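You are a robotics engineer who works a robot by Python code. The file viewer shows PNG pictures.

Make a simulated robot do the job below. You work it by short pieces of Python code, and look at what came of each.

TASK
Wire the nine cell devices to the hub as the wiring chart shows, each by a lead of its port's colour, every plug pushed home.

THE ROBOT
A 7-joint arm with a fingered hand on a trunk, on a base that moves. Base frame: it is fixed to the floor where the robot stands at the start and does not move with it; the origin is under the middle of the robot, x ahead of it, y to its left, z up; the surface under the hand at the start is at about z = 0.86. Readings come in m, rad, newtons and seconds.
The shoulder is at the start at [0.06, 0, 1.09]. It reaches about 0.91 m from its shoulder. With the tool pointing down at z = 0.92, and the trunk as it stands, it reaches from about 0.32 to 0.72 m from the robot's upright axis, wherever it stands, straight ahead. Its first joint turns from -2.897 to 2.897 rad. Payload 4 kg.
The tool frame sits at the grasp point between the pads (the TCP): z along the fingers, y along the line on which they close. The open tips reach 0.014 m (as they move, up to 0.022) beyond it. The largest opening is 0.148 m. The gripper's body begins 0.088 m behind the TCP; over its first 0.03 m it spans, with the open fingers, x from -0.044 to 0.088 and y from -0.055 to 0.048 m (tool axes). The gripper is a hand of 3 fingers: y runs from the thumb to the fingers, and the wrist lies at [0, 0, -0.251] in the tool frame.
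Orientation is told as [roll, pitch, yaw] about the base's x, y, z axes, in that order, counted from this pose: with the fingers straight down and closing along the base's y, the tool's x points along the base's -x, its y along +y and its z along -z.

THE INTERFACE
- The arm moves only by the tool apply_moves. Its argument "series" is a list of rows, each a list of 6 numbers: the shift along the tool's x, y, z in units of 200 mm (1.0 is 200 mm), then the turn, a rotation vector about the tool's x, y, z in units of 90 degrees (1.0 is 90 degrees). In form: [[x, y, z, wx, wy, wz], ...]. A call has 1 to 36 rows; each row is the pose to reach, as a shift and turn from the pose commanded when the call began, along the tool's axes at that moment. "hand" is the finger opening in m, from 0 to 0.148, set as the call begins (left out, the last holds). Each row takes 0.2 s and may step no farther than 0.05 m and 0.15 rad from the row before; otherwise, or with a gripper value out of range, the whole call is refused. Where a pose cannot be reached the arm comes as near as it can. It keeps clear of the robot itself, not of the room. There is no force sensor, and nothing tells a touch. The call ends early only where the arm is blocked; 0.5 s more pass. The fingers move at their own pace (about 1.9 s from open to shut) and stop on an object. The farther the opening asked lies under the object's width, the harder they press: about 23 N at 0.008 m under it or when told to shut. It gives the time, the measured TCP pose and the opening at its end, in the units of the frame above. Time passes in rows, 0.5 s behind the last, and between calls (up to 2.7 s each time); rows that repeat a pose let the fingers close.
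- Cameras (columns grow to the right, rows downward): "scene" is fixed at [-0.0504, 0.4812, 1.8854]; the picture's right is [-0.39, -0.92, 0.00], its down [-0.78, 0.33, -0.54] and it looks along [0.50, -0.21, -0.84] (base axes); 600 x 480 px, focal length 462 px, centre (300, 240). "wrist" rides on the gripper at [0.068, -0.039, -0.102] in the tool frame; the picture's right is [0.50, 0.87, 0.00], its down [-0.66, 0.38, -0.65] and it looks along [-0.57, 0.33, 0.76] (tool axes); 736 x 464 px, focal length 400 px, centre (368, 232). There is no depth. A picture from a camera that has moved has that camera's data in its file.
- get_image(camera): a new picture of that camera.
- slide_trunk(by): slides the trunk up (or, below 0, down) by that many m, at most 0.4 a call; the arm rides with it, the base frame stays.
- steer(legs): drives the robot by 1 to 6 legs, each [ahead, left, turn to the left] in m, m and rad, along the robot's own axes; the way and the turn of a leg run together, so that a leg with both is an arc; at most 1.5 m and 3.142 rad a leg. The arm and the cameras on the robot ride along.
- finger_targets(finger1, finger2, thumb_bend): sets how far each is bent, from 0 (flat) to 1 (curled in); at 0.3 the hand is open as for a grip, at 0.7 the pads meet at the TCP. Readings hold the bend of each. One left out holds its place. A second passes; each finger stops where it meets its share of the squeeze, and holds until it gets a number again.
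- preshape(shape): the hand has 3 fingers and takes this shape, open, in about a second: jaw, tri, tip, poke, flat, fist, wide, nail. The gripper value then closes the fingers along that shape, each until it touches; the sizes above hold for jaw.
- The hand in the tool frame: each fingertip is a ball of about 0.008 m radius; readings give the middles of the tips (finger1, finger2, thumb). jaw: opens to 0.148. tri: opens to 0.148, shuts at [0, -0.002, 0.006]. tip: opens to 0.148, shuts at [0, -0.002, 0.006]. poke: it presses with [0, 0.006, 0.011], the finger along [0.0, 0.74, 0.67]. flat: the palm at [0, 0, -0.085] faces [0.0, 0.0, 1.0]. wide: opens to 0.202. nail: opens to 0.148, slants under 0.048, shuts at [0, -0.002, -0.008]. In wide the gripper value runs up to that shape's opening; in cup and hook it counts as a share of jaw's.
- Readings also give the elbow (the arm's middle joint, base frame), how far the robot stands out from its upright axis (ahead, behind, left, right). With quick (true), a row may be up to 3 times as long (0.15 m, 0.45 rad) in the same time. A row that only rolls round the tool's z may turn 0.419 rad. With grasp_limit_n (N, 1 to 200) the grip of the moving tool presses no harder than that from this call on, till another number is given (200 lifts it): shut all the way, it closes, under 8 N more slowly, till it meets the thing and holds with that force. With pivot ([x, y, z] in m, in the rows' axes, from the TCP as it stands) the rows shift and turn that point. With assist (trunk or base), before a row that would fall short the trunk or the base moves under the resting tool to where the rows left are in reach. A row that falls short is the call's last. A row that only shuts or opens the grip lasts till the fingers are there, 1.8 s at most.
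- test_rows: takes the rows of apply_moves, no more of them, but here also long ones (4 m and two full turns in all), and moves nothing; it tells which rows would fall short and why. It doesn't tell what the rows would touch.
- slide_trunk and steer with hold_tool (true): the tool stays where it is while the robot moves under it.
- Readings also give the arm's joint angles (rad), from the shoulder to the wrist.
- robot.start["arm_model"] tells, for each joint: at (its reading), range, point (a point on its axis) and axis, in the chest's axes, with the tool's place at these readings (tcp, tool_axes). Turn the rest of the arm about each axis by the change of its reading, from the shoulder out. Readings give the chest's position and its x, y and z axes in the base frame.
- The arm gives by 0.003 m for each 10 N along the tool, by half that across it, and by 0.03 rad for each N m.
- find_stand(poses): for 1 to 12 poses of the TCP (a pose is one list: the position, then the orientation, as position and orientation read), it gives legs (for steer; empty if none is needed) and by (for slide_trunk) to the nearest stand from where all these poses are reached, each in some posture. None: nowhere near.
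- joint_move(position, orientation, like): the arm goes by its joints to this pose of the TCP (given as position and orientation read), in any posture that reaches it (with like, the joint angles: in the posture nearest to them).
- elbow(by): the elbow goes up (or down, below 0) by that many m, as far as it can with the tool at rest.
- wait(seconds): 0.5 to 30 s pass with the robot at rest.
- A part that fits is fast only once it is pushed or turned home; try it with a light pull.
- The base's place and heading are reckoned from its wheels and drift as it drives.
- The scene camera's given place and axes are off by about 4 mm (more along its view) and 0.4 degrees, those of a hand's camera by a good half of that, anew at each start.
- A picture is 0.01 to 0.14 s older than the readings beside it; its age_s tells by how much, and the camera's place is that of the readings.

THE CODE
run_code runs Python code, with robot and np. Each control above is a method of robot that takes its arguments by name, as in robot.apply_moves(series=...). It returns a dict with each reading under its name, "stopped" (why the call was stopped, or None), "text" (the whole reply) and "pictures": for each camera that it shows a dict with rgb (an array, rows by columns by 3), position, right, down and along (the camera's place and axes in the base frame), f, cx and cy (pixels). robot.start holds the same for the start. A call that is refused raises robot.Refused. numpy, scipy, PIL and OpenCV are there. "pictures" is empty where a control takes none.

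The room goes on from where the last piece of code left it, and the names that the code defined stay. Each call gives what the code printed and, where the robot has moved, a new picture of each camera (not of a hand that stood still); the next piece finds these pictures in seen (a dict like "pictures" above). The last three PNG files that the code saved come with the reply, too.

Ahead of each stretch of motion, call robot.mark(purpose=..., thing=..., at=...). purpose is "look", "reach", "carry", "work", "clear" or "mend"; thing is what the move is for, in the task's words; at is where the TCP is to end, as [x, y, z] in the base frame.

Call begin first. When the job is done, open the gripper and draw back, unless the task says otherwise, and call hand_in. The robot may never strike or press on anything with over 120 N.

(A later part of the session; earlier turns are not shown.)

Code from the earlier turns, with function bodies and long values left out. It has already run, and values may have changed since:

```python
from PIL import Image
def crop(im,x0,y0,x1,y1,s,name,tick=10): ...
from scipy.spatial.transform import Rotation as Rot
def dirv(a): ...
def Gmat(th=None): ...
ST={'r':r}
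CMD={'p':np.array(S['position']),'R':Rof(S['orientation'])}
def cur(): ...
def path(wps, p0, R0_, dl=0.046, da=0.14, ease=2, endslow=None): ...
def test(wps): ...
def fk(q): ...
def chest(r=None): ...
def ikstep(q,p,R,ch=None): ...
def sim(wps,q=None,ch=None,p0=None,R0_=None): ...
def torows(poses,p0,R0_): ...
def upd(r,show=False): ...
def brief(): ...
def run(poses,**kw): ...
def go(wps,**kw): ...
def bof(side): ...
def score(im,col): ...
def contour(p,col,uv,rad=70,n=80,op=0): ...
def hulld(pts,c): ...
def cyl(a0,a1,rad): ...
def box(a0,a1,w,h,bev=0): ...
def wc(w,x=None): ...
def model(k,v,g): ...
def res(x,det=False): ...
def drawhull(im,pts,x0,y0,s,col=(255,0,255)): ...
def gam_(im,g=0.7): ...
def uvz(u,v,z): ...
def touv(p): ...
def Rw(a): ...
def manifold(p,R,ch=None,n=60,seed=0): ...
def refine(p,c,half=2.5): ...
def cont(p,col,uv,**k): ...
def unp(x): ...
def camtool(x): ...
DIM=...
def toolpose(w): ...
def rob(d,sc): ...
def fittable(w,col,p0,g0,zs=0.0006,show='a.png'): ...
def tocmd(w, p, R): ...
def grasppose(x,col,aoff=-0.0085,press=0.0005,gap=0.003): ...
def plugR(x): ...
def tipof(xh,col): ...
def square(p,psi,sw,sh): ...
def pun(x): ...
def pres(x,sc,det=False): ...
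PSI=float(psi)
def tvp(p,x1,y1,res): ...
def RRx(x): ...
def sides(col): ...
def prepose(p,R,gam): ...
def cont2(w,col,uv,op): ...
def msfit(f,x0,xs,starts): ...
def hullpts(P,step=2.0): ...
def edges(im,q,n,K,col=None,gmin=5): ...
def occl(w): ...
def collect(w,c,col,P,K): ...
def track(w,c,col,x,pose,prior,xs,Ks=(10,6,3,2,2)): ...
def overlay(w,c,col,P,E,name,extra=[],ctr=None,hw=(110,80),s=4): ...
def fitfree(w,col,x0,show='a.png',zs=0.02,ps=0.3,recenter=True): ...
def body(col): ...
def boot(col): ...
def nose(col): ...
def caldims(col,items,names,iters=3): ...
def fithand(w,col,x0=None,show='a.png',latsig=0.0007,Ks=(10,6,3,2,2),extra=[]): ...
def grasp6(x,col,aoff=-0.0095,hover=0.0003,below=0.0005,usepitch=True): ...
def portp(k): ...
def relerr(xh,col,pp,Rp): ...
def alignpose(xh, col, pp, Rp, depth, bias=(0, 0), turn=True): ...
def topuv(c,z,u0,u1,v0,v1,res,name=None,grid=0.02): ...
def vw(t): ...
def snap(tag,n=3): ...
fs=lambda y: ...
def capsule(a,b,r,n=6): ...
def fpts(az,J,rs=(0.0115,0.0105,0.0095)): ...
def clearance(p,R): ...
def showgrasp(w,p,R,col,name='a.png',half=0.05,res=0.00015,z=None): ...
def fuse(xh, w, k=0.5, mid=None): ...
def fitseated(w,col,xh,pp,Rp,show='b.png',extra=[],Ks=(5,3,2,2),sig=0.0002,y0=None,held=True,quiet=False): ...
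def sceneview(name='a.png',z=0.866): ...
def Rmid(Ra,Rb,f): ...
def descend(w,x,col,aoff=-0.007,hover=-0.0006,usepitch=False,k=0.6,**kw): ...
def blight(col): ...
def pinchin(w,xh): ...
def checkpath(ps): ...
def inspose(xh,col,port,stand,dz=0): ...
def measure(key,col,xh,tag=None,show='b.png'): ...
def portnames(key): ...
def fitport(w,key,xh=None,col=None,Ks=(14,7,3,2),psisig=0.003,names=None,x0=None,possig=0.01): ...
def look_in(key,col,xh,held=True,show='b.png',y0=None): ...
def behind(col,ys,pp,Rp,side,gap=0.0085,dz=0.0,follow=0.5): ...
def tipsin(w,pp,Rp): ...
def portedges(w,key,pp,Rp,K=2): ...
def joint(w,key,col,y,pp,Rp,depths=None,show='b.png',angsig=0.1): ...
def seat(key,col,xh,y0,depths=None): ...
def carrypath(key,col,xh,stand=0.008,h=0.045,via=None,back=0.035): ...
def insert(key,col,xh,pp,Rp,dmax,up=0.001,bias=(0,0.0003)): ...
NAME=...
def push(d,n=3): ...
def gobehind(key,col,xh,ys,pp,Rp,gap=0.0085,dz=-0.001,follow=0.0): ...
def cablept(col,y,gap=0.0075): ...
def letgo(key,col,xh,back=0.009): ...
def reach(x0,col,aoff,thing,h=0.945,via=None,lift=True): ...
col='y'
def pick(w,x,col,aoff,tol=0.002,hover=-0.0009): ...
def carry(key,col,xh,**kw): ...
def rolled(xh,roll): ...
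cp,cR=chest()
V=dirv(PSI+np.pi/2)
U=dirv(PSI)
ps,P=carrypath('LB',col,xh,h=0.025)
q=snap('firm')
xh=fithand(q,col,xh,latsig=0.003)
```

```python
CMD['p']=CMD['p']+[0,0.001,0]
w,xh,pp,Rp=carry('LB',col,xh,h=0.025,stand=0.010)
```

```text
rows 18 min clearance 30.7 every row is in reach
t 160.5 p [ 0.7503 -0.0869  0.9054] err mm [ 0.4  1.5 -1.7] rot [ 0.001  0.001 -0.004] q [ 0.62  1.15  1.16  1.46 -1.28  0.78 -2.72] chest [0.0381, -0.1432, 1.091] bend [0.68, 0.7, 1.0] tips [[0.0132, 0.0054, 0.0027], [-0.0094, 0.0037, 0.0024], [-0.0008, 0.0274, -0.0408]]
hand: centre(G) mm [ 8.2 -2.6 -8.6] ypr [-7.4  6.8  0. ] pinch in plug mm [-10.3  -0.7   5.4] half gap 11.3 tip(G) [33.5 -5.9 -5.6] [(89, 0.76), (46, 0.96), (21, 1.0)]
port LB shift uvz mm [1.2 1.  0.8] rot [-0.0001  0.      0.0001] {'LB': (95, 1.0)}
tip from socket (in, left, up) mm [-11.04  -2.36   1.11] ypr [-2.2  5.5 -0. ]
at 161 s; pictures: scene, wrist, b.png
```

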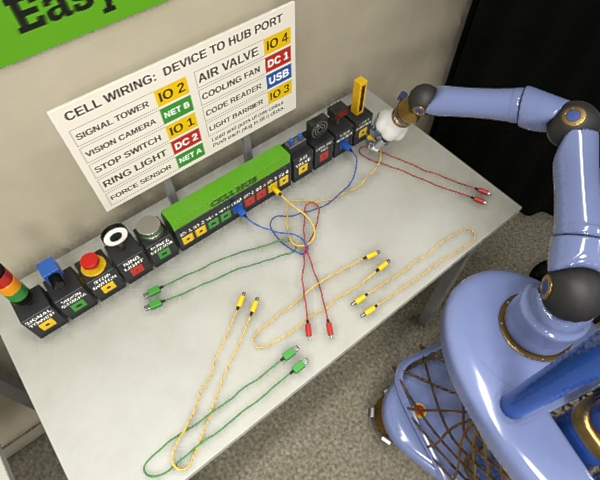

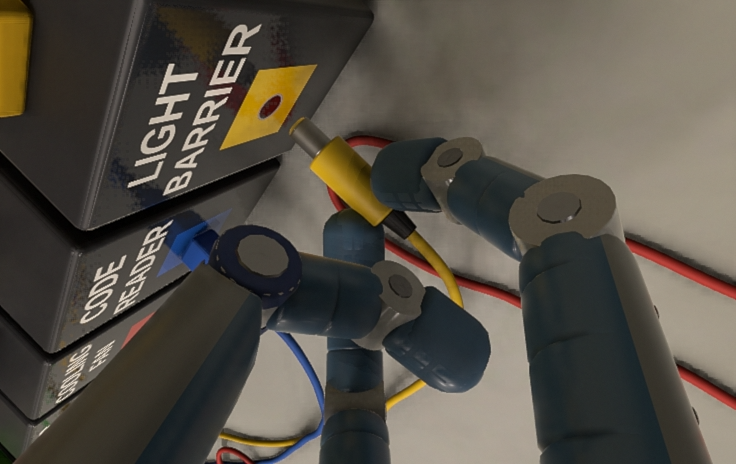

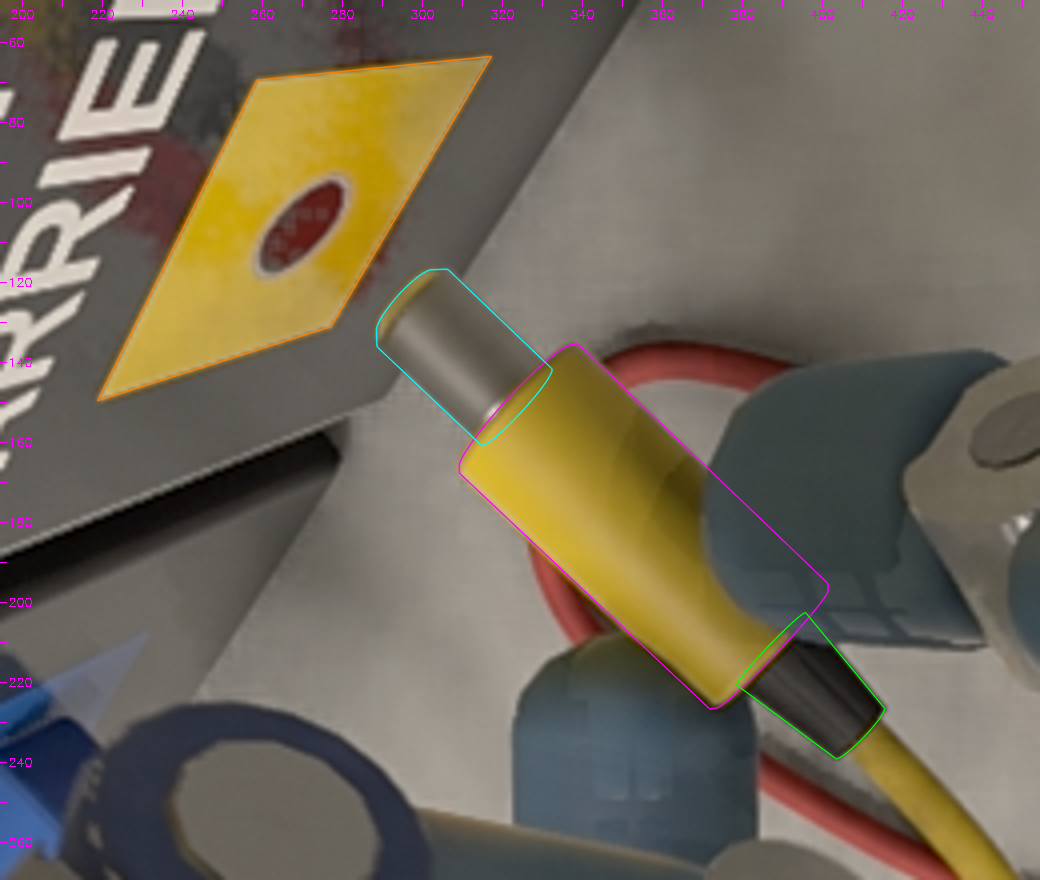

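```python
ps=[alignpose(xh,col,pp,Rp,d,bias=(0,b)) for d,b in((-0.005,0.0004),(-0.001,0.0005),(0.0025,0.0006),(0.006,0.001),(0.0095,0.0015))]
print(clearance(*ps[-1]),Rot.from_matrix(CMD['R'].T@ps[0][1]).magnitude())
if checkpath(ps):
    robot.mark(purpose='work',thing='yellow plug into the light barrier',at=list(map(float,ps[-1][0])))
    run(ps)
    w,ys,pp,Rp=seat('LB',col,xh,[(0.003,0.03),(0.006,0.03),(0.005,0.15),(0.009,0.03)])
```

```text
{'f1': 16.9, 'f2': 21.0, 'th': 5.1, 'cam': 49.1, 'palm': 49.9} 0.10304740241754276
rows 5 min clearance 5.1 every row is in reach
t 162.4 p [ 0.7682 -0.0818  0.9104] err mm [-1.8 -0.1 -0.3] rot [-0.001  0.002 -0.006] q [ 0.51  1.22  1.18  1.21 -1.17  0.96 -2.92] chest [0.0388, -0.1426, 1.0895] bend [0.68, 0.69, 1.0] tips [[0.0117, 0.0063, 0.0024], [-0.0109, 0.006, 0.004], [-0.0008, 0.0274, -0.0408]]
port LB shift uvz mm [0.7 1.5 1.2] rot [-0.     -0.      0.0001] {'LB': (81, 0.96)}
seated: depth mm 5.4 of 11.8 off [0.1 0. ] ypr [-0.9  0.3  0. ] pinch in plug [-9.4  0.1  5.8] [(87, 0.84), (30, 0.83), (18, 1.0)]
joint: depth 5.36 off [0.06 0.04] ypr [-0.5  0.8  0. ] port shift [-0.   0.1  0.2] cost 32.7 [87, 30, 18] {'LB': 116}
tips [[-28.8, -10.8, 6.0], [-30.7, 11.8, 5.0]]
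at 162 s; pictures: scene, wrist, b.png
```

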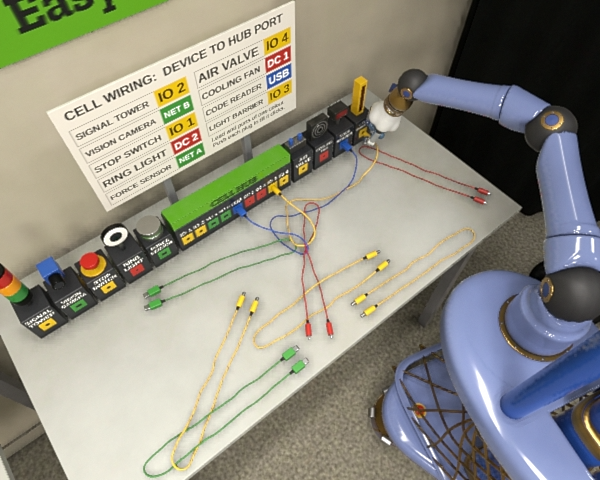

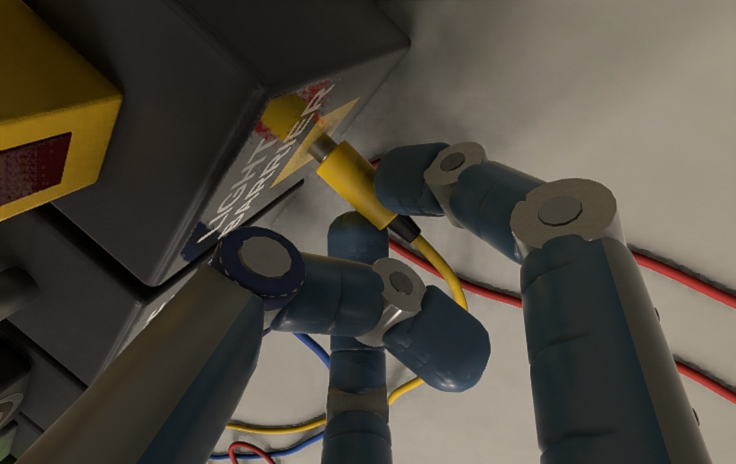

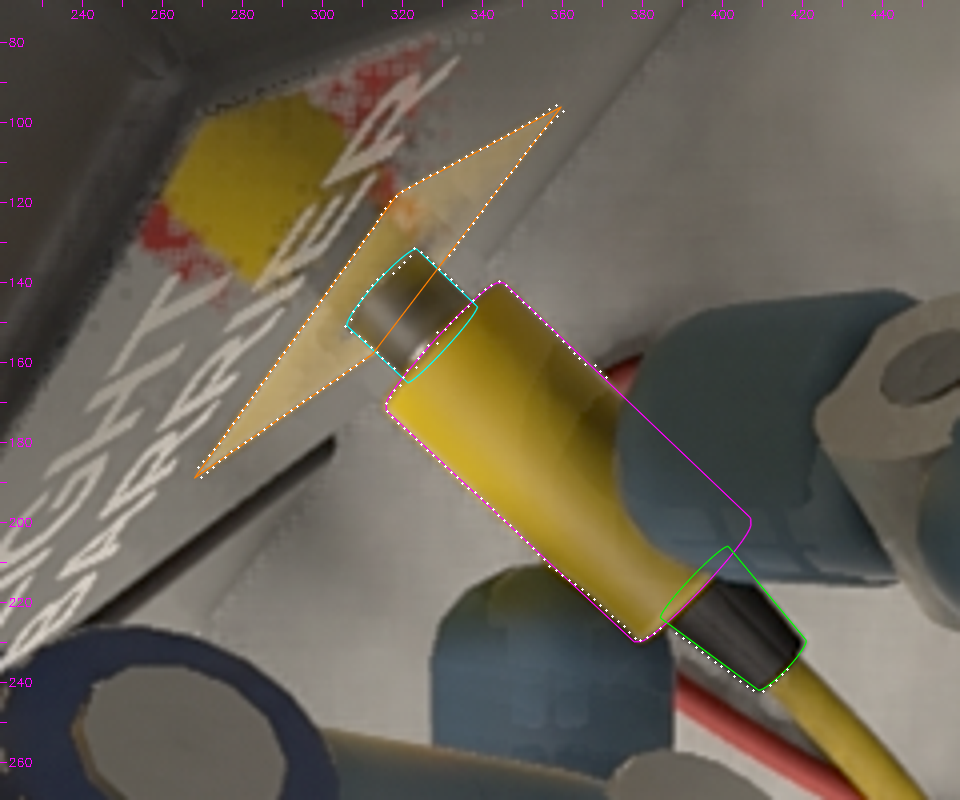

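```python
w,ys,pp,Rp=gobehind('LB',col,xh,ys,pp,Rp)
```

```text
t 164.5 p [ 0.7552 -0.0859  0.9071] err mm [-0.1  1.4  0.4] rot [-0.003  0.002 -0.005] q [ 0.6   1.12  1.12  1.48 -1.36  0.75 -2.55] chest [0.0395, -0.1424, 1.0901] bend [0.63, 0.63, 1.0] tips [[0.0176, 0.0098, 0.0046], [-0.0177, 0.01, 0.005], [0.0001, 0.0278, -0.0385]]
port LB shift uvz mm [0.7 1.9 1. ] rot [-0.     -0.0001  0.0002] {'LB': (73, 1.0)}
seated: depth mm 5.7 of 11.8 off [0.1 0. ] ypr [-1.9  0.8  0.1] pinch in plug [-26.2  -0.3  -1.4] [(96, 0.92), (25, 0.84), (36, 0.56)]
joint: depth 5.70 off [0.1  0.08] ypr [-1.6  0.8  0. ] port shift [ 0.   0.1 -0. ] cost 26.9 [96, 25, 35] {'LB': 104}
tips [[-46.1, -16.5, -1.7], [-46.2, 18.8, -2.3]]
cable at [-41.4   1.2  -0.5] pinch would be [-41.6   1.1  -0.8]
at 165 s; pictures: scene, wrist, b.png
```

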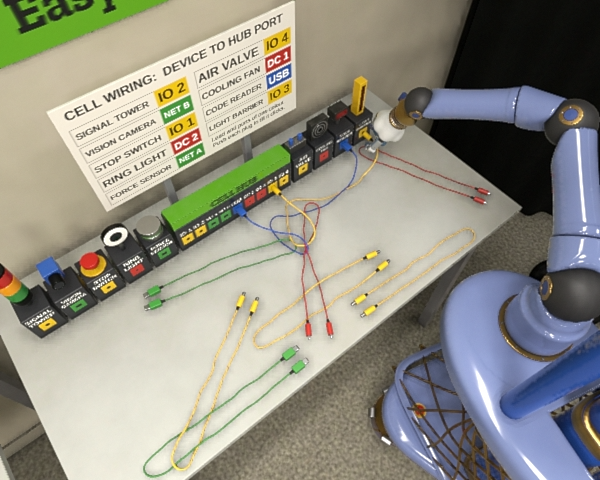

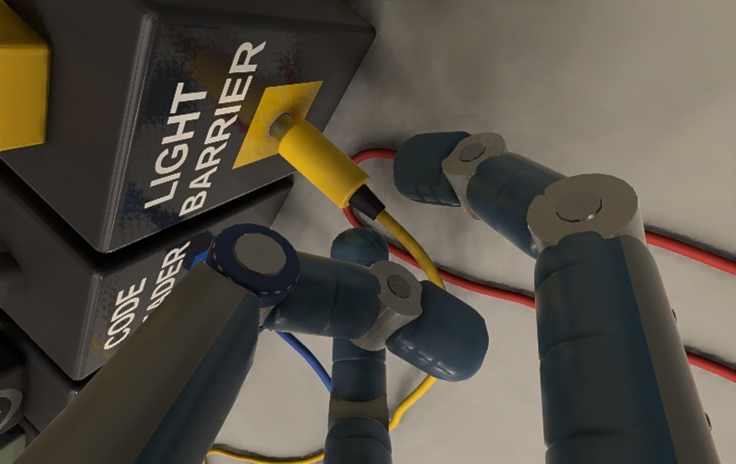

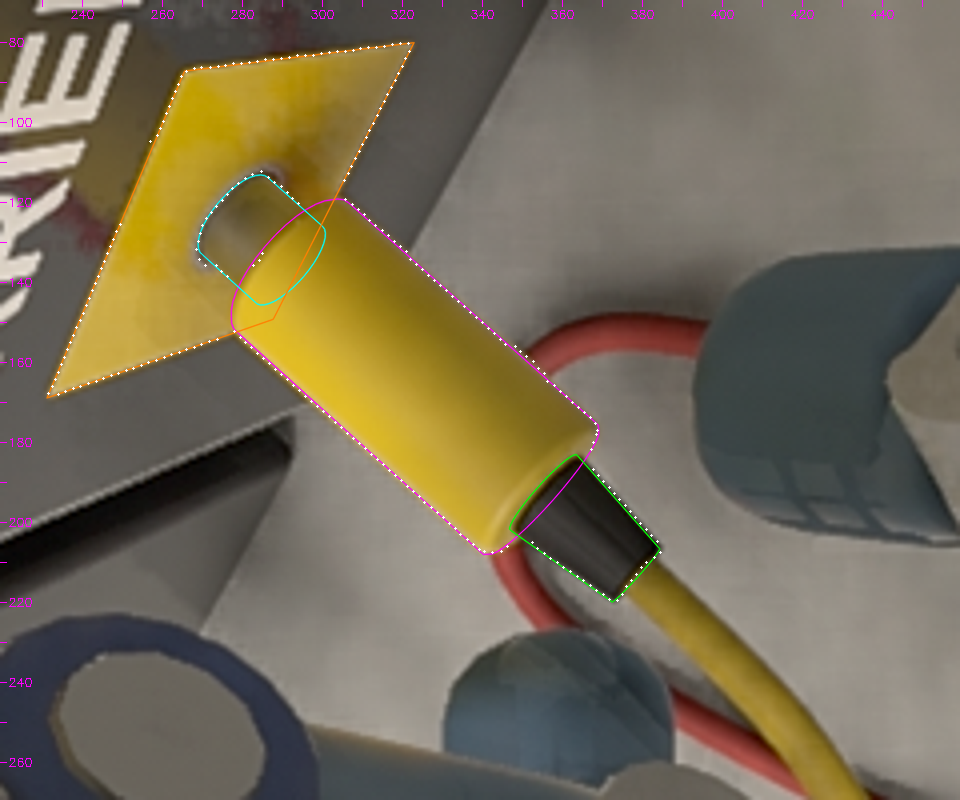

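```python
push([0,-0.0008,-0.002],1)
def closebehind(key,col,xh,ys,b=0.696):
    upd(robot.finger_targets(finger1=b,finger2=b));brief()
    w,ys,pp,Rp=seat(key,col,xh,[(ys[0],0.0),(ys[0],-0.08)]);print('cable',(cablept(col,ys)*1e3).round(1));return w,ys,pp,Rp
w,ys,pp,Rp=closebehind('LB',col,xh,ys)
```

```text
t 165.1 p [ 0.7558 -0.0882  0.9046] err mm [ 0.3 -0.2 -0.1] rot [-0.003  0.003 -0.002] q [ 0.6   1.13  1.12  1.48 -1.36  0.75 -2.56] chest [0.0395, -0.1425, 1.0901] bend [0.63, 0.63, 0.99] tips [[0.0176, 0.0098, 0.0046], [-0.0177, 0.01, 0.005], [0.0001, 0.0278, -0.0385]]
t 166.3 p [ 0.7553 -0.0882  0.9048] err mm [-0.2 -0.2  0.1] rot [-0.003  0.003 -0.002] q [ 0.6   1.13  1.12  1.48 -1.36  0.75 -2.56] chest [0.0393, -0.1425, 1.0901] bend [0.68, 0.7, 1.0] tips [[0.0085, 0.006, 0.0071], [-0.0071, 0.0039, 0.006], [-0.0002, 0.0279, -0.0399]]
port LB shift uvz mm [-0.   1.3  0.4] rot [-0.      0.      0.0002] {'LB': (72, 1.0)}
seated: depth mm 5.9 of 11.8 off [0. 0.] ypr [ 2.  -4.2 -0. ] pinch in plug [-20.8   0.6  -6.6] [(89, 0.98), (23, 0.43), (18, 0.78)]
joint: depth 6.01 off [0.05 0.03] ypr [ 1.9 -3.9 -0. ] port shift [-0.1 -0.1  0.1] cost 25.4 [89, 23, 18] {'LB': 105}
tips [[-41.5, -8.5, -4.6], [-40.3, 7.1, -2.7]]
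cable [-41.   -1.3   2.8]
at 166 s; pictures: scene, wrist, b.png
```

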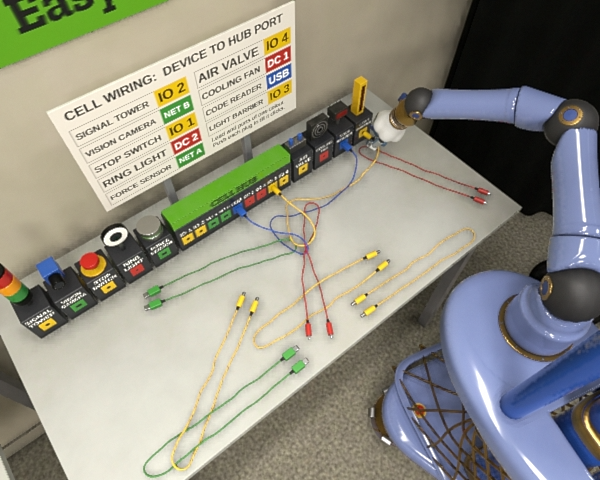

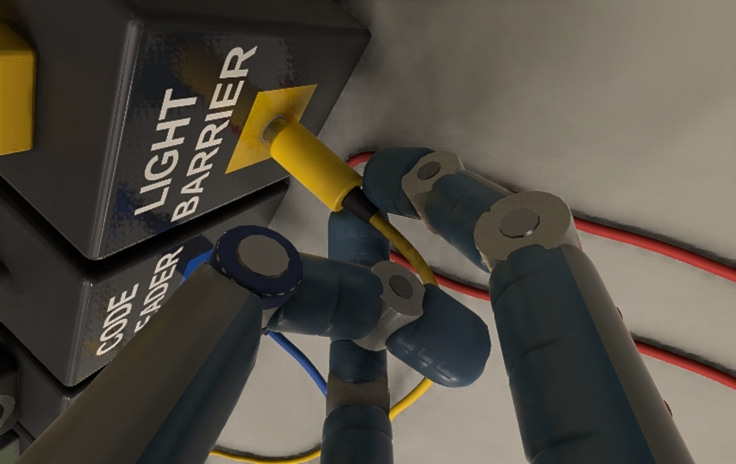

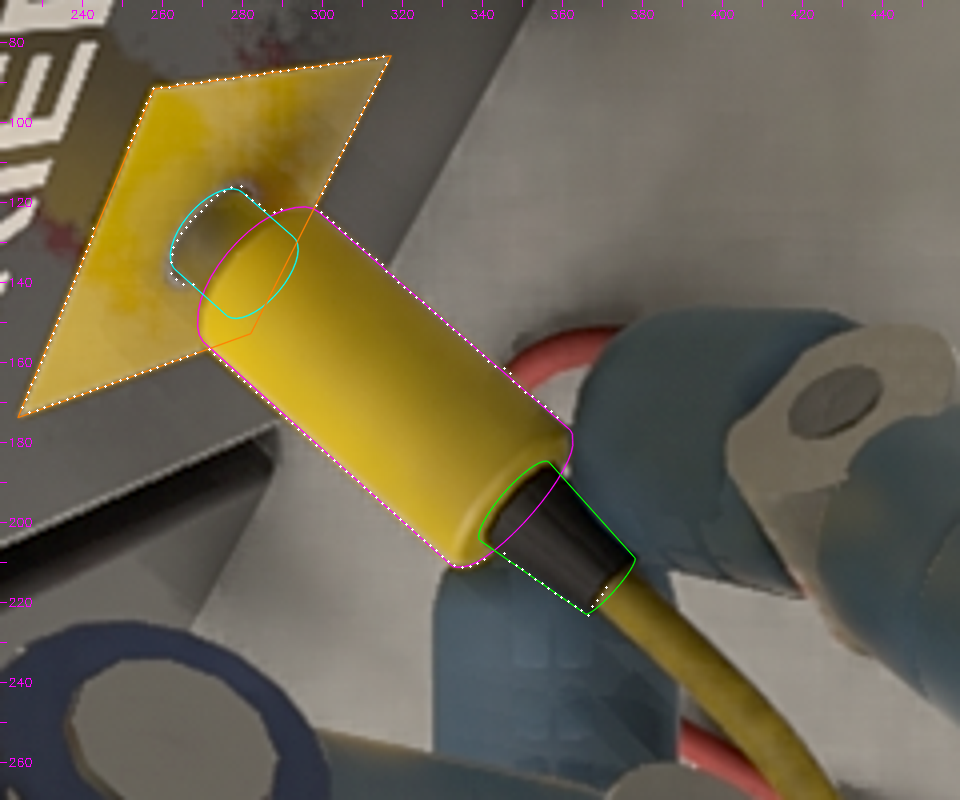

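```python
def home(key,col,xh,d,n=6):
    robot.mark(purpose='work',thing='plug into '+NAME[key],at=list(map(float,CMD['p']+CMD['R']@Rp@np.array(d))))
    push(d,n);nl=DIM[col]['nl']
    w,ys,pp,Rp_=seat(key,col,xh,[(nl-0.004,0.0),(nl,0.0)]);print('cable',(cablept(col,ys)*1e3).round(1));return w,ys,pp,Rp_
w,ys,pp,Rp=home('LB',col,xh,[0.013,0.0005,-0.0007])
```

```text
t 168.0 p [ 0.768  -0.0828  0.9024] err mm [ 0.1  1.3 -1.7] rot [-0.003  0.003 -0.002] q [ 0.56  1.15  1.12  1.41 -1.34  0.77 -2.59] chest [0.0398, -0.1424, 1.0901] bend [0.68, 0.68, 1.0] tips [[0.0079, 0.0102, 0.006], [-0.0101, 0.0075, 0.0048], [0.0, 0.0265, -0.0429]]
port LB shift uvz mm [1.  1.7 1.5] rot [-0.      0.      0.0002] {'LB': (72, 1.0)}
seated: depth mm 9.8 of 11.8 off [0. 0.] ypr [-0.6 -7.2 -0. ] pinch in plug [-14.3   1.1 -10. ] [(78, 0.77), (6, 0.17), (4, 0.5)]
joint: depth 9.89 off [0.12 0.08] ypr [-0.4 -6.6 -0. ] port shift [-0.1 -0.   0.2] cost 22.7 [79, 7, 2] {'LB': 102}
tips [[-31.9, -7.5, -7.4], [-30.3, 10.5, -5.1]]
cable [-37.    0.4   4.3]
at 168 s; pictures: scene, wrist, b.png
```

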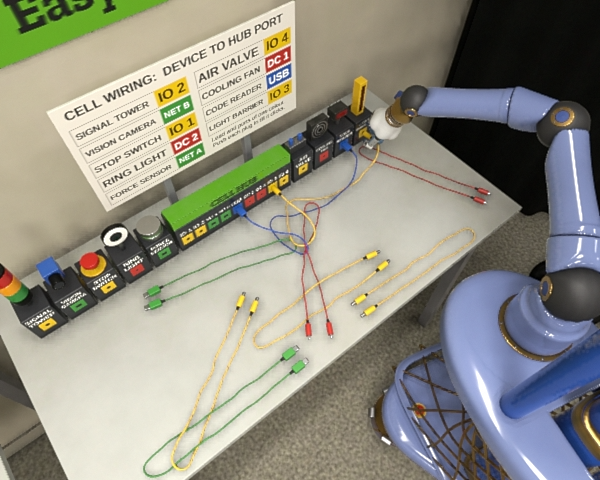

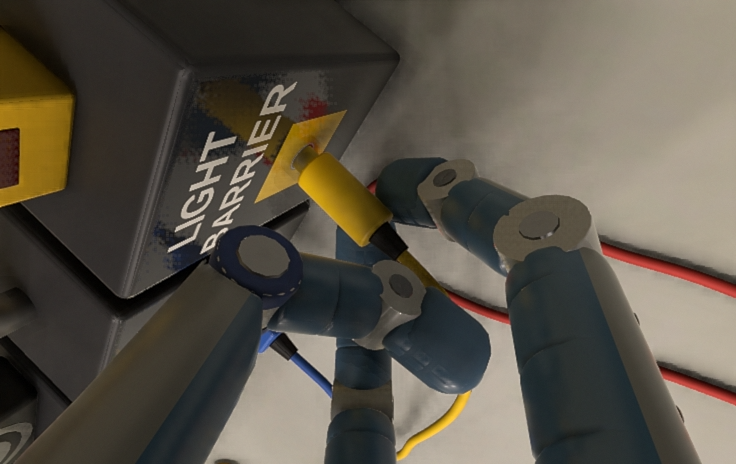

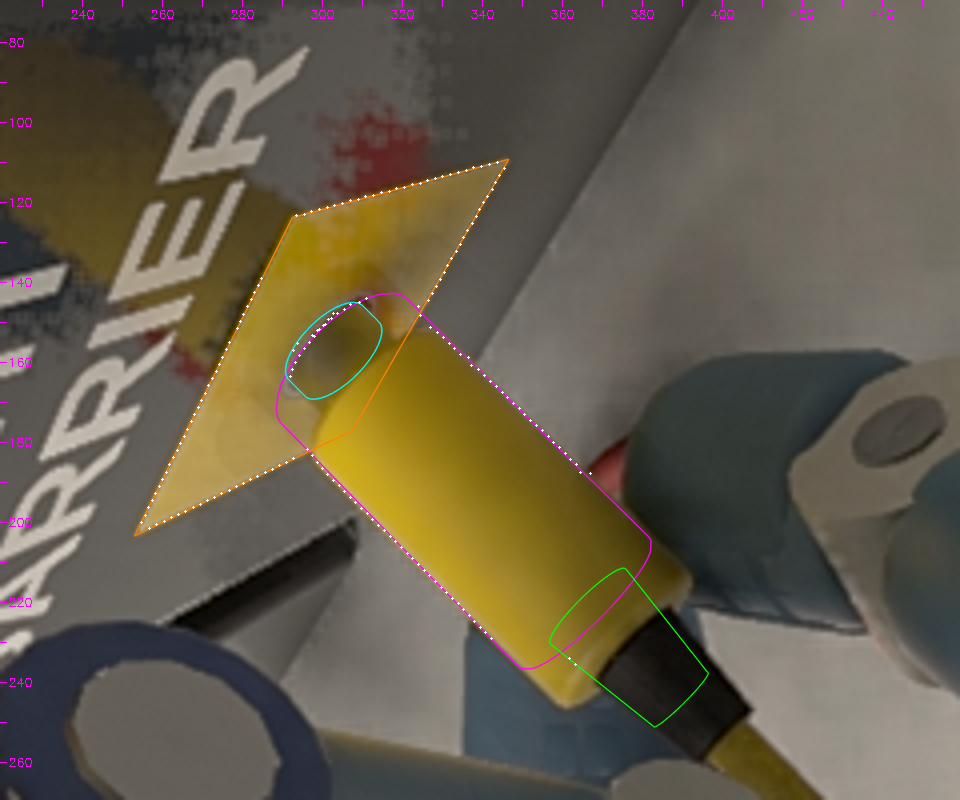

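```python
w,ys,pp,Rp=seat('LB',col,xh,[(0.0058,-0.08)])
ims=[]
for t in('IO3k','IO3l','IO3m','IO3n','IO3o','IO3p'):
    q_=vw(t);print(t,q_['r']['t'],q_['r']['bend'],q_['r']['fingertips'][:2],((q_['tp']-q_['cp'])*1e3).round(1),touv(q_['cp']))
    pp3,Rp3,sq_,xx=fitport(q_,'IO3',None,'y',Ks=(6,4,3,2),names=['IO4','IO3','DC2','DC1'],possig=0.0005)
    x3,y3=fitseated(q_,'y',None,pp3,Rp3,show=None,held=False,y0=[(0.006,0),(0.006,-0.1),(0.006,0.1),(0.008,0)] if t!='IO3p' else [(0.0116,0)])
    print('   tips',tipsin(q_,pp3,Rp3).tolist(),'cable',(cablept('y',y3)*1e3).round(1))
    ims.append(crop(gam_(q_['rgb']),230,80,500,300,2,None))
Image.fromarray(np.concatenate([np.concatenate(ims[:3],1),np.concatenate(ims[3:],1)],0)).save('a.png')
```

```text
port LB shift uvz mm [1.  1.8 1.5] rot [-0.      0.      0.0001] {'LB': (72, 1.0)}
seated: depth mm 5.6 of 11.8 off [0. 0.] ypr [-1.1 -6.5 -0. ] pinch in plug [-10.2   0.8  -9.6] [(63, 0.75), (22, 0.5), (5, 0.2)]
joint: depth 5.53 off [0.15 0.1 ] ypr [ 0.1 -7.  -0. ] port shift [-0.1 -0.1  0.3] cost 23.8 [62, 23, 12] {'LB': 106}
tips [[-31.9, -7.5, -7.5], [-30.3, 10.5, -5.2]]
IO3k 68.1 [0.69, 0.67, 1.0] [[0.0098, 0.0052, 0.005], [-0.0113, 0.0066, 0.0073]] [ 0.4 -0.3 -0.1] [0.7051 0.0491 0.9046]
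port IO3 shift uvz mm [0.1 1.1 0.6] rot [-0.0003  0.0005  0.0004] {'IO4': (63, 1.0), 'IO3': (74, 1.0), 'DC2': (49, 1.0)}
seated: depth mm 6.0 of 11.8 off [0. 0.] ypr [-3.6  3.3 -0. ] pinch in plug [-22.2  -1.1  -1.7] [(91, 0.99), (26, 0.69), (15, 1.0)]
   tips [[-41.8, -9.0, -2.8], [-41.7, 12.1, -5.4]] cable [-41.    2.6  -2.4]
IO3l 69.4 [0.68, 0.66, 1.0] [[0.0111, 0.0046, 0.0051], [-0.0137, 0.0008, 0.0082]] [ 0.6 -2.3 -2.2] [0.7161 0.0491 0.9072]
port IO3 shift uvz mm [0.5 0.3 0.6] rot [-0.0003  0.0004  0.0009] {'IO4': (83, 1.0), 'IO3': (61, 1.0), 'DC2': (29, 1.0)}
seated: depth mm 6.7 of 11.8 off [0. 0.] ypr [-2.1 -3.1 -0. ] pinch in plug [-8.4 -0.4 -2.7] [(70, 0.99), (22, 0.41), (21, 0.33)]
   tips [[-30.1, -11.8, -0.8], [-25.1, 13.0, -1.6]] cable [-40.3   1.5   2.2]
IO3m 70.6 [0.64, 0.64, 1.0] [[0.0162, 0.0098, 0.0059], [-0.0164, 0.0096, 0.0067]] [ 0.2 -0.   0.9] [0.7161 0.0491 0.9072]
port IO3 shift uvz mm [1.  0.5 1. ] rot [-0.0002  0.0003  0.    ] {'IO4': (80, 1.0), 'IO3': (61, 1.0), 'DC2': (32, 1.0)}
seated: depth mm 6.2 of 11.8 off [0. 0.] ypr [-1.2 -0.2  0. ] pinch in plug [-14.3  -0.5  -3.3] [(92, 0.91), (24, 0.83), (37, 0.97)]
   tips [[-34.1, -16.1, -2.9], [-33.3, 16.5, -3.5]] cable [-40.8   0.9   0.1]
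IO3n 73.6 [0.71, 0.71, 1.0] [[0.0077, 0.0032, 0.0035], [-0.0079, 0.0021, 0.0024]] [ 0.2 -1.9 -2.7] [0.7061 0.0489 0.9075]
port IO3 shift uvz mm [1.3 0.4 0.2] rot [-0.0003  0.0001  0.0011] {'IO4': (63, 1.0), 'IO3': (72, 0.99), 'DC2': (48, 1.0)}
seated: depth mm 6.5 of 11.8 off [0. 0.] ypr [-1.9 -4.2 -0. ] pinch in plug [-21.6  -1.3  -1.7] [(85, 0.95), (21, 0.38), (16, 0.94)]
   tips [[-41.0, -7.7, 0.6], [-40.6, 7.9, 2.1]] cable [-40.4   1.4   3. ]
IO3o 75.1 [0.71, 0.71, 1.0] [[0.0043, 0.0079, 0.0028], [-0.0035, 0.0071, 0.0028]] [-5.7 -1.2 -1.6] [0.7181 0.049  0.9025]
port IO3 shift uvz mm [-0.5  1.4  1.3] rot [-0.0002  0.0005 -0.0001] {'IO4': (74, 1.0), 'IO3': (68, 1.0), 'DC2': (38, 1.0)}
seated: depth mm 7.5 of 11.8 off [0. 0.] ypr [-1.7 -2.  -0. ] pinch in plug [-19.1  -0.3  -6.7] [(93, 0.9), (20, 0.4), (11, 1.0)]
   tips [[-37.8, -3.1, -5.6], [-37.2, 4.7, -5.2]] cable [-39.6   1.2   1.4]
IO3p 76.0 [0.71, 0.72, 1.0] [[0.0039, 0.0077, 0.0039], [-0.0038, 0.0055, 0.0016]] [-2.3 -0.2  0. ] [0.7211 0.0482 0.9005]
port IO3 shift uvz mm [1.  0.4 0.8] rot [-0.0003  0.0004  0.0006] {'IO4': (83, 1.0), 'IO3': (65, 1.0), 'DC2': (30, 1.0)}
seated: depth mm 11.5 of 11.8 off [0. 0.] ypr [-0.9 -1.4 -0. ] pinch in plug [-18.2   0.1  -7.1] [(78, 0.81), 0, (8, 1.0)]
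   tips [[-33.0, -3.3, -7.8], [-32.2, 4.4, -4.8]] cable [-35.6   0.6   0.9]
at 168 s; pictures: b.png, a.png
```

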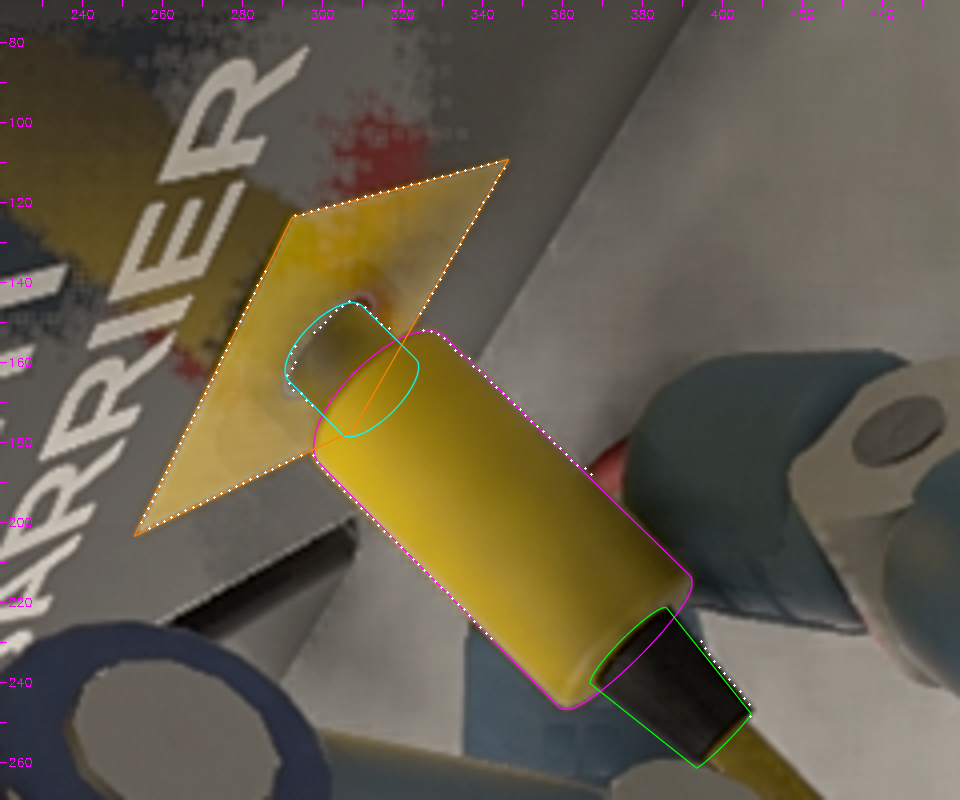

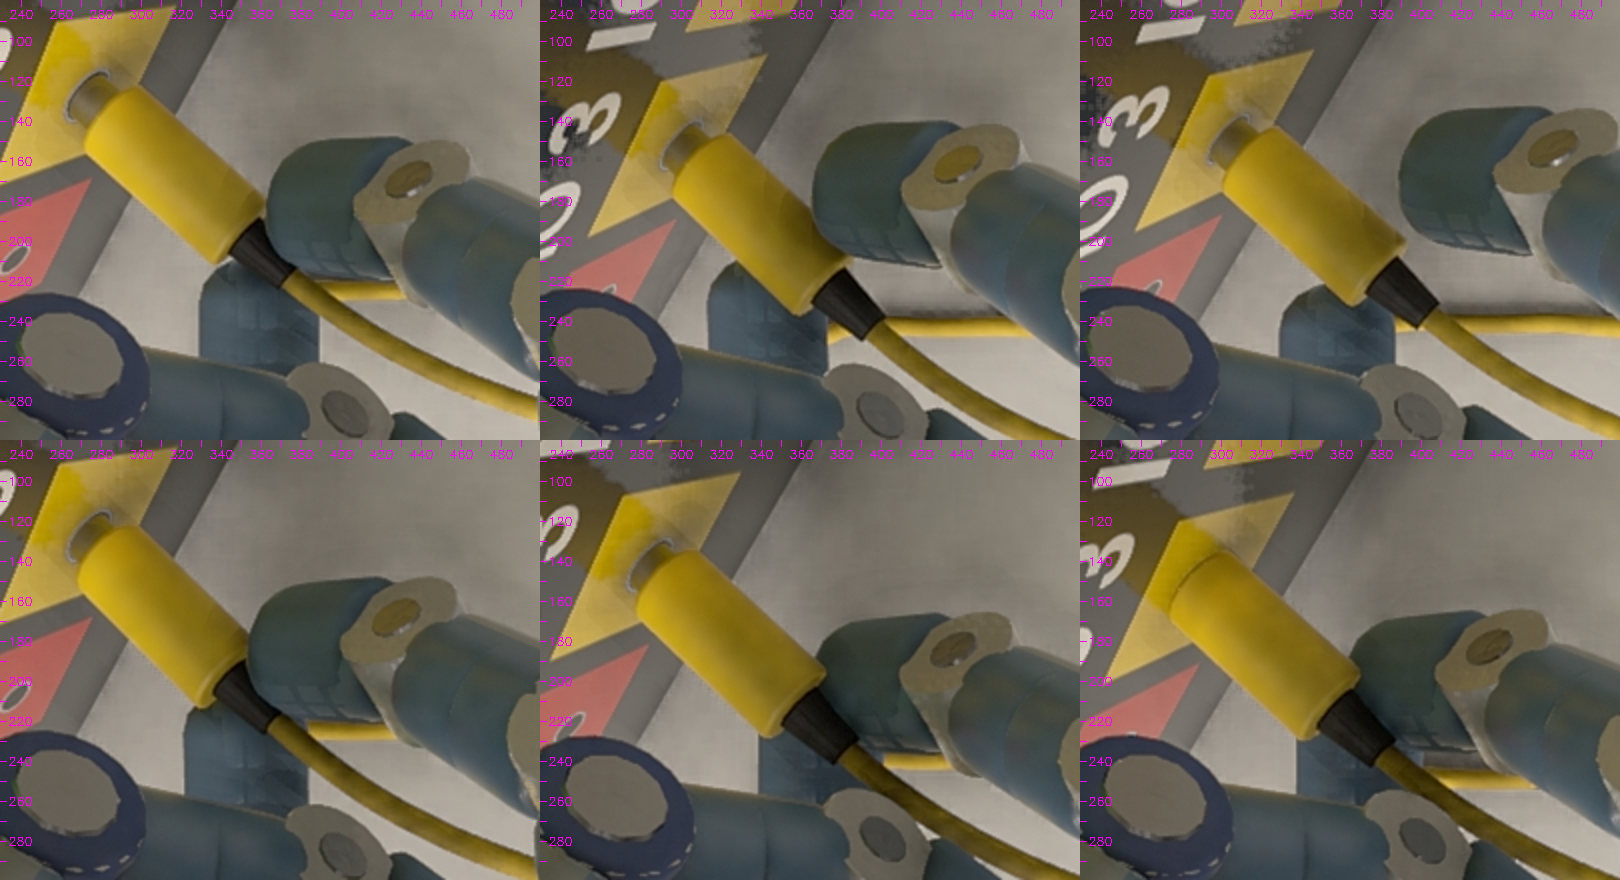

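```python
robot.mark(purpose='mend',thing='yellow plug in the light barrier',at=list(map(float,CMD['p']-0.012*U)))
w,ys,pp,Rp=gobehind('LB',col,xh,np.r_[0.0056,0,0,0,0,0],pp,Rp,dz=-0.002,gap=0.009)
```

```text
t 170.0 p [ 0.7539 -0.0896  0.907 ] err mm [ 0.6 -1.  -0.1] rot [-0.002 -0.001  0.001] q [ 0.61  1.12  1.12  1.49 -1.35  0.74 -2.55] chest [0.0395, -0.1425, 1.0901] bend [0.63, 0.63, 1.0] tips [[0.0181, 0.0112, 0.006], [-0.0181, 0.0111, 0.005], [0.0008, 0.0274, -0.0389]]
port LB shift uvz mm [0.3 0.8 0.7] rot [-0.      0.      0.0002] {'LB': (73, 1.0)}
seated: depth mm 5.5 of 11.8 off [0.1 0. ] ypr [-3.7 -0.3 -0. ] pinch in plug [-28.2  -3.8  -3.4] [(94, 0.89), (25, 0.88), (36, 0.47)]
joint: depth 5.49 off [0.13 0.1 ] ypr [-3.5 -0.  -0. ] port shift [-0.  -0.   0.1] cost 25.8 [94, 25, 35] {'LB': 106}
tips [[-48.3, -18.6, -3.7], [-48.9, 17.6, -2.7]]
cable at [-41.5   2.7   0.1] pinch would be [-43.3  -0.5  -0.7]
at 170 s; pictures: scene, wrist, b.png
```

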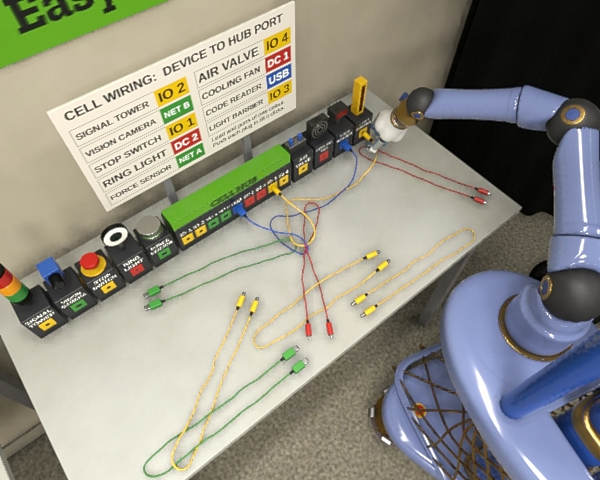

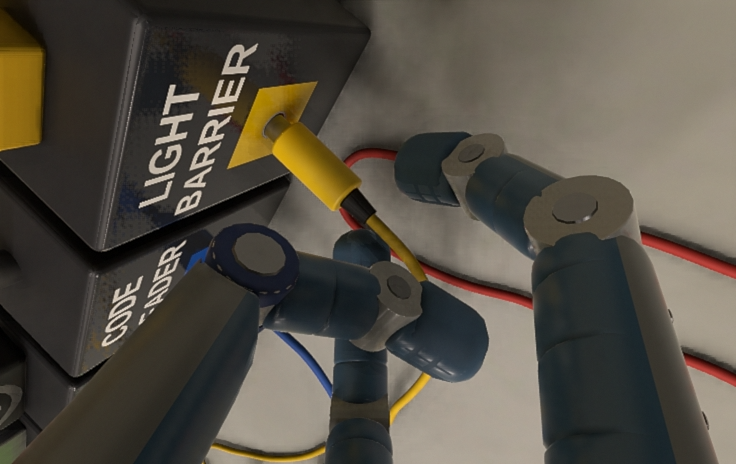

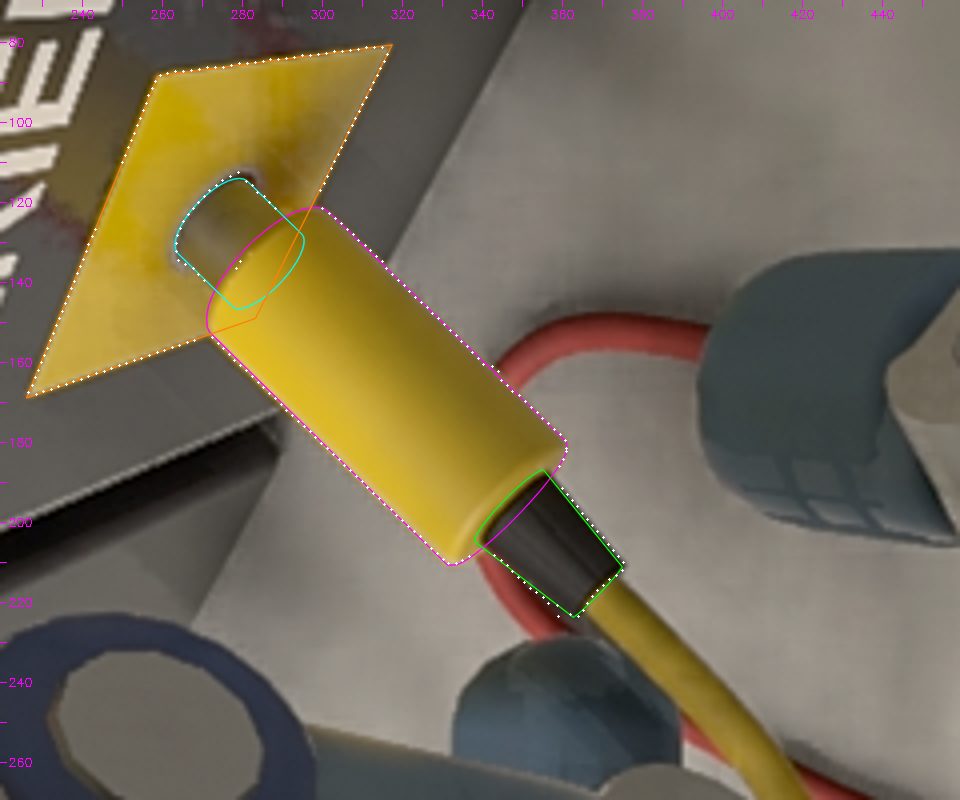

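```python
w,ys,pp,Rp=closebehind('LB',col,xh,ys,b=0.85)
```

```text
t 171.3 p [ 0.7525 -0.0889  0.9077] err mm [-0.8 -0.3  0.6] rot [-0.     0.002  0.001] q [ 0.61  1.12  1.12  1.49 -1.35  0.74 -2.55] chest [0.0391, -0.1426, 1.0901] bend [0.72, 0.71, 1.0] tips [[0.0089, 0.0009, 0.0007], [-0.0097, 0.0015, 0.0002], [-0.0005, 0.0271, -0.0409]]
port LB shift uvz mm [0.9 1.2 0.4] rot [-0.     -0.0001  0.    ] {'LB': (72, 1.0)}
seated: depth mm 6.0 of 11.8 off [0. 0.] ypr [-1.4 -5.1 -0. ] pinch in plug [-24.5  -1.2   2. ] [(83, 0.81), (22, 0.36), (7, 0.57)]
joint: depth 5.96 off [0.11 0.07] ypr [-0.7 -5.6 -0. ] port shift [ 0.   0.1 -0. ] cost 28.5 [84, 22, 8] {'LB': 104}
tips [[-43.5, -9.5, 6.0], [-44.3, 9.1, 6.1]]
cable [-40.9   0.6   4.1]
at 171 s; pictures: scene, wrist, b.png
```

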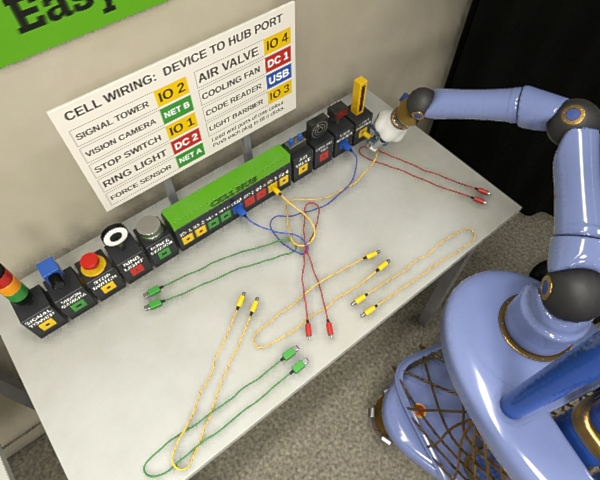

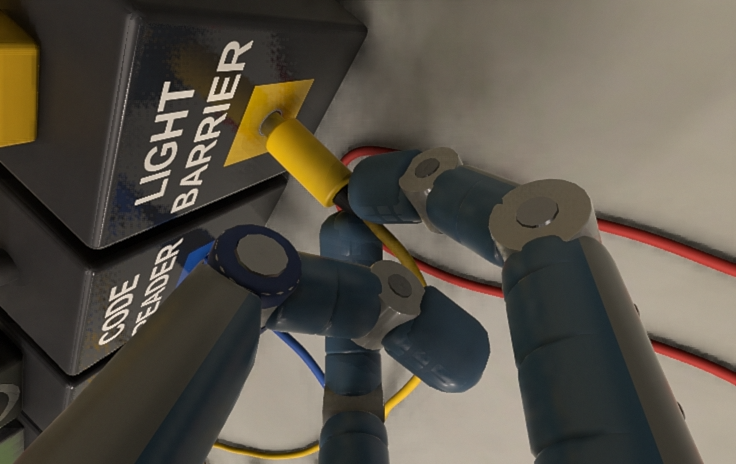

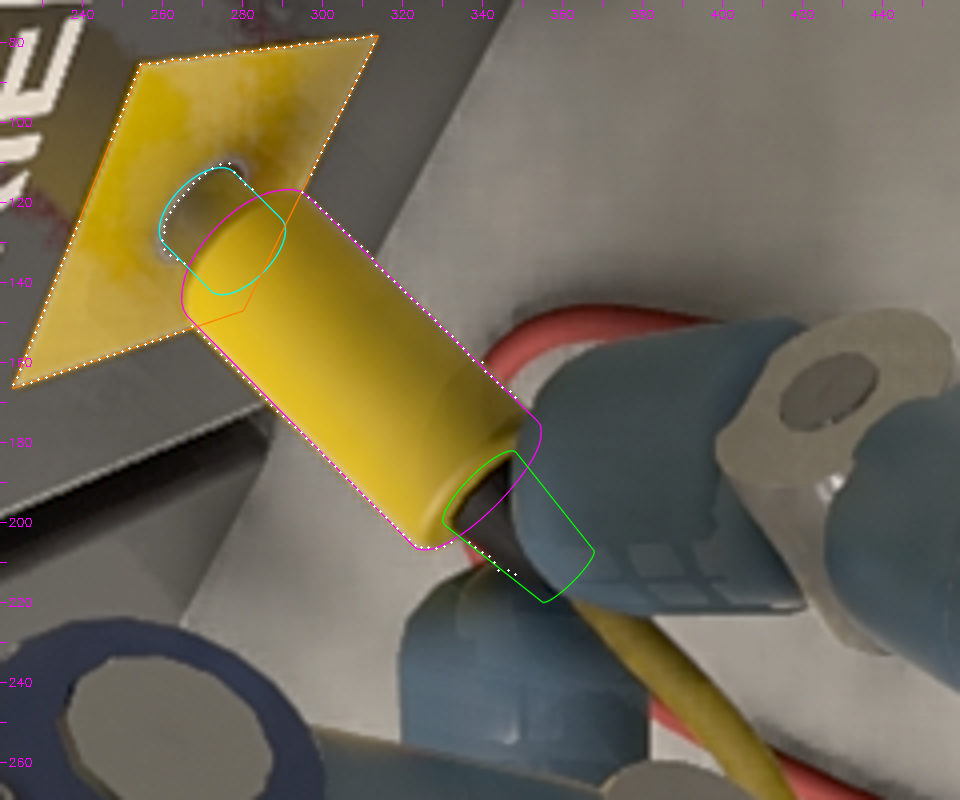

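```python
w,ys,pp,Rp=home('LB',col,xh,[0.0045,0,-0.0065],2) if False else (None,ys,pp,Rp)
robot.mark(purpose='work',thing='yellow plug into the light barrier',at=list(map(float,CMD['p']+CMD['R']@Rp@np.array([0.017,0,-0.0065]))))
push([0.0045,0,-0.0065],2)
w,ys,pp,Rp=seat('LB',col,xh,[(0.006,0.0)]);print('cable',(cablept(col,ys)*1e3).round(1))
```

```text
t 171.9 p [ 0.7544 -0.0883  0.9001] err mm [-3.3 -0.9 -0.5] rot [-0.001  0.004 -0.   ] q [ 0.6   1.13  1.11  1.48 -1.35  0.73 -2.55] chest [0.0394, -0.1437, 1.0903] bend [0.72, 0.71, 1.0] tips [[0.0074, 0.0009, 0.0018], [-0.0092, 0.0034, 0.0011], [-0.0005, 0.0271, -0.0409]]
port LB shift uvz mm [0.7 1.5 1.7] rot [-0.      0.0001  0.0003] {'LB': (76, 0.99)}
seated: depth mm 6.5 of 11.8 off [-0.  0.] ypr [-0.7  3.3 -0. ] pinch in plug [-22.9   0.1   0.3] [(91, 0.93), (23, 0.74), (5, 1.0)]
joint: depth 6.56 off [-0.01  0.03] ypr [-0.8  3.4 -0. ] port shift [-0.  -0.   0.1] cost 21.2 [91, 23, 5] {'LB': 109}
tips [[-40.7, -7.7, -1.8], [-43.2, 8.9, -2.4]]
cable [-40.5   0.5  -2.4]
at 172 s; pictures: scene, wrist, b.png
```

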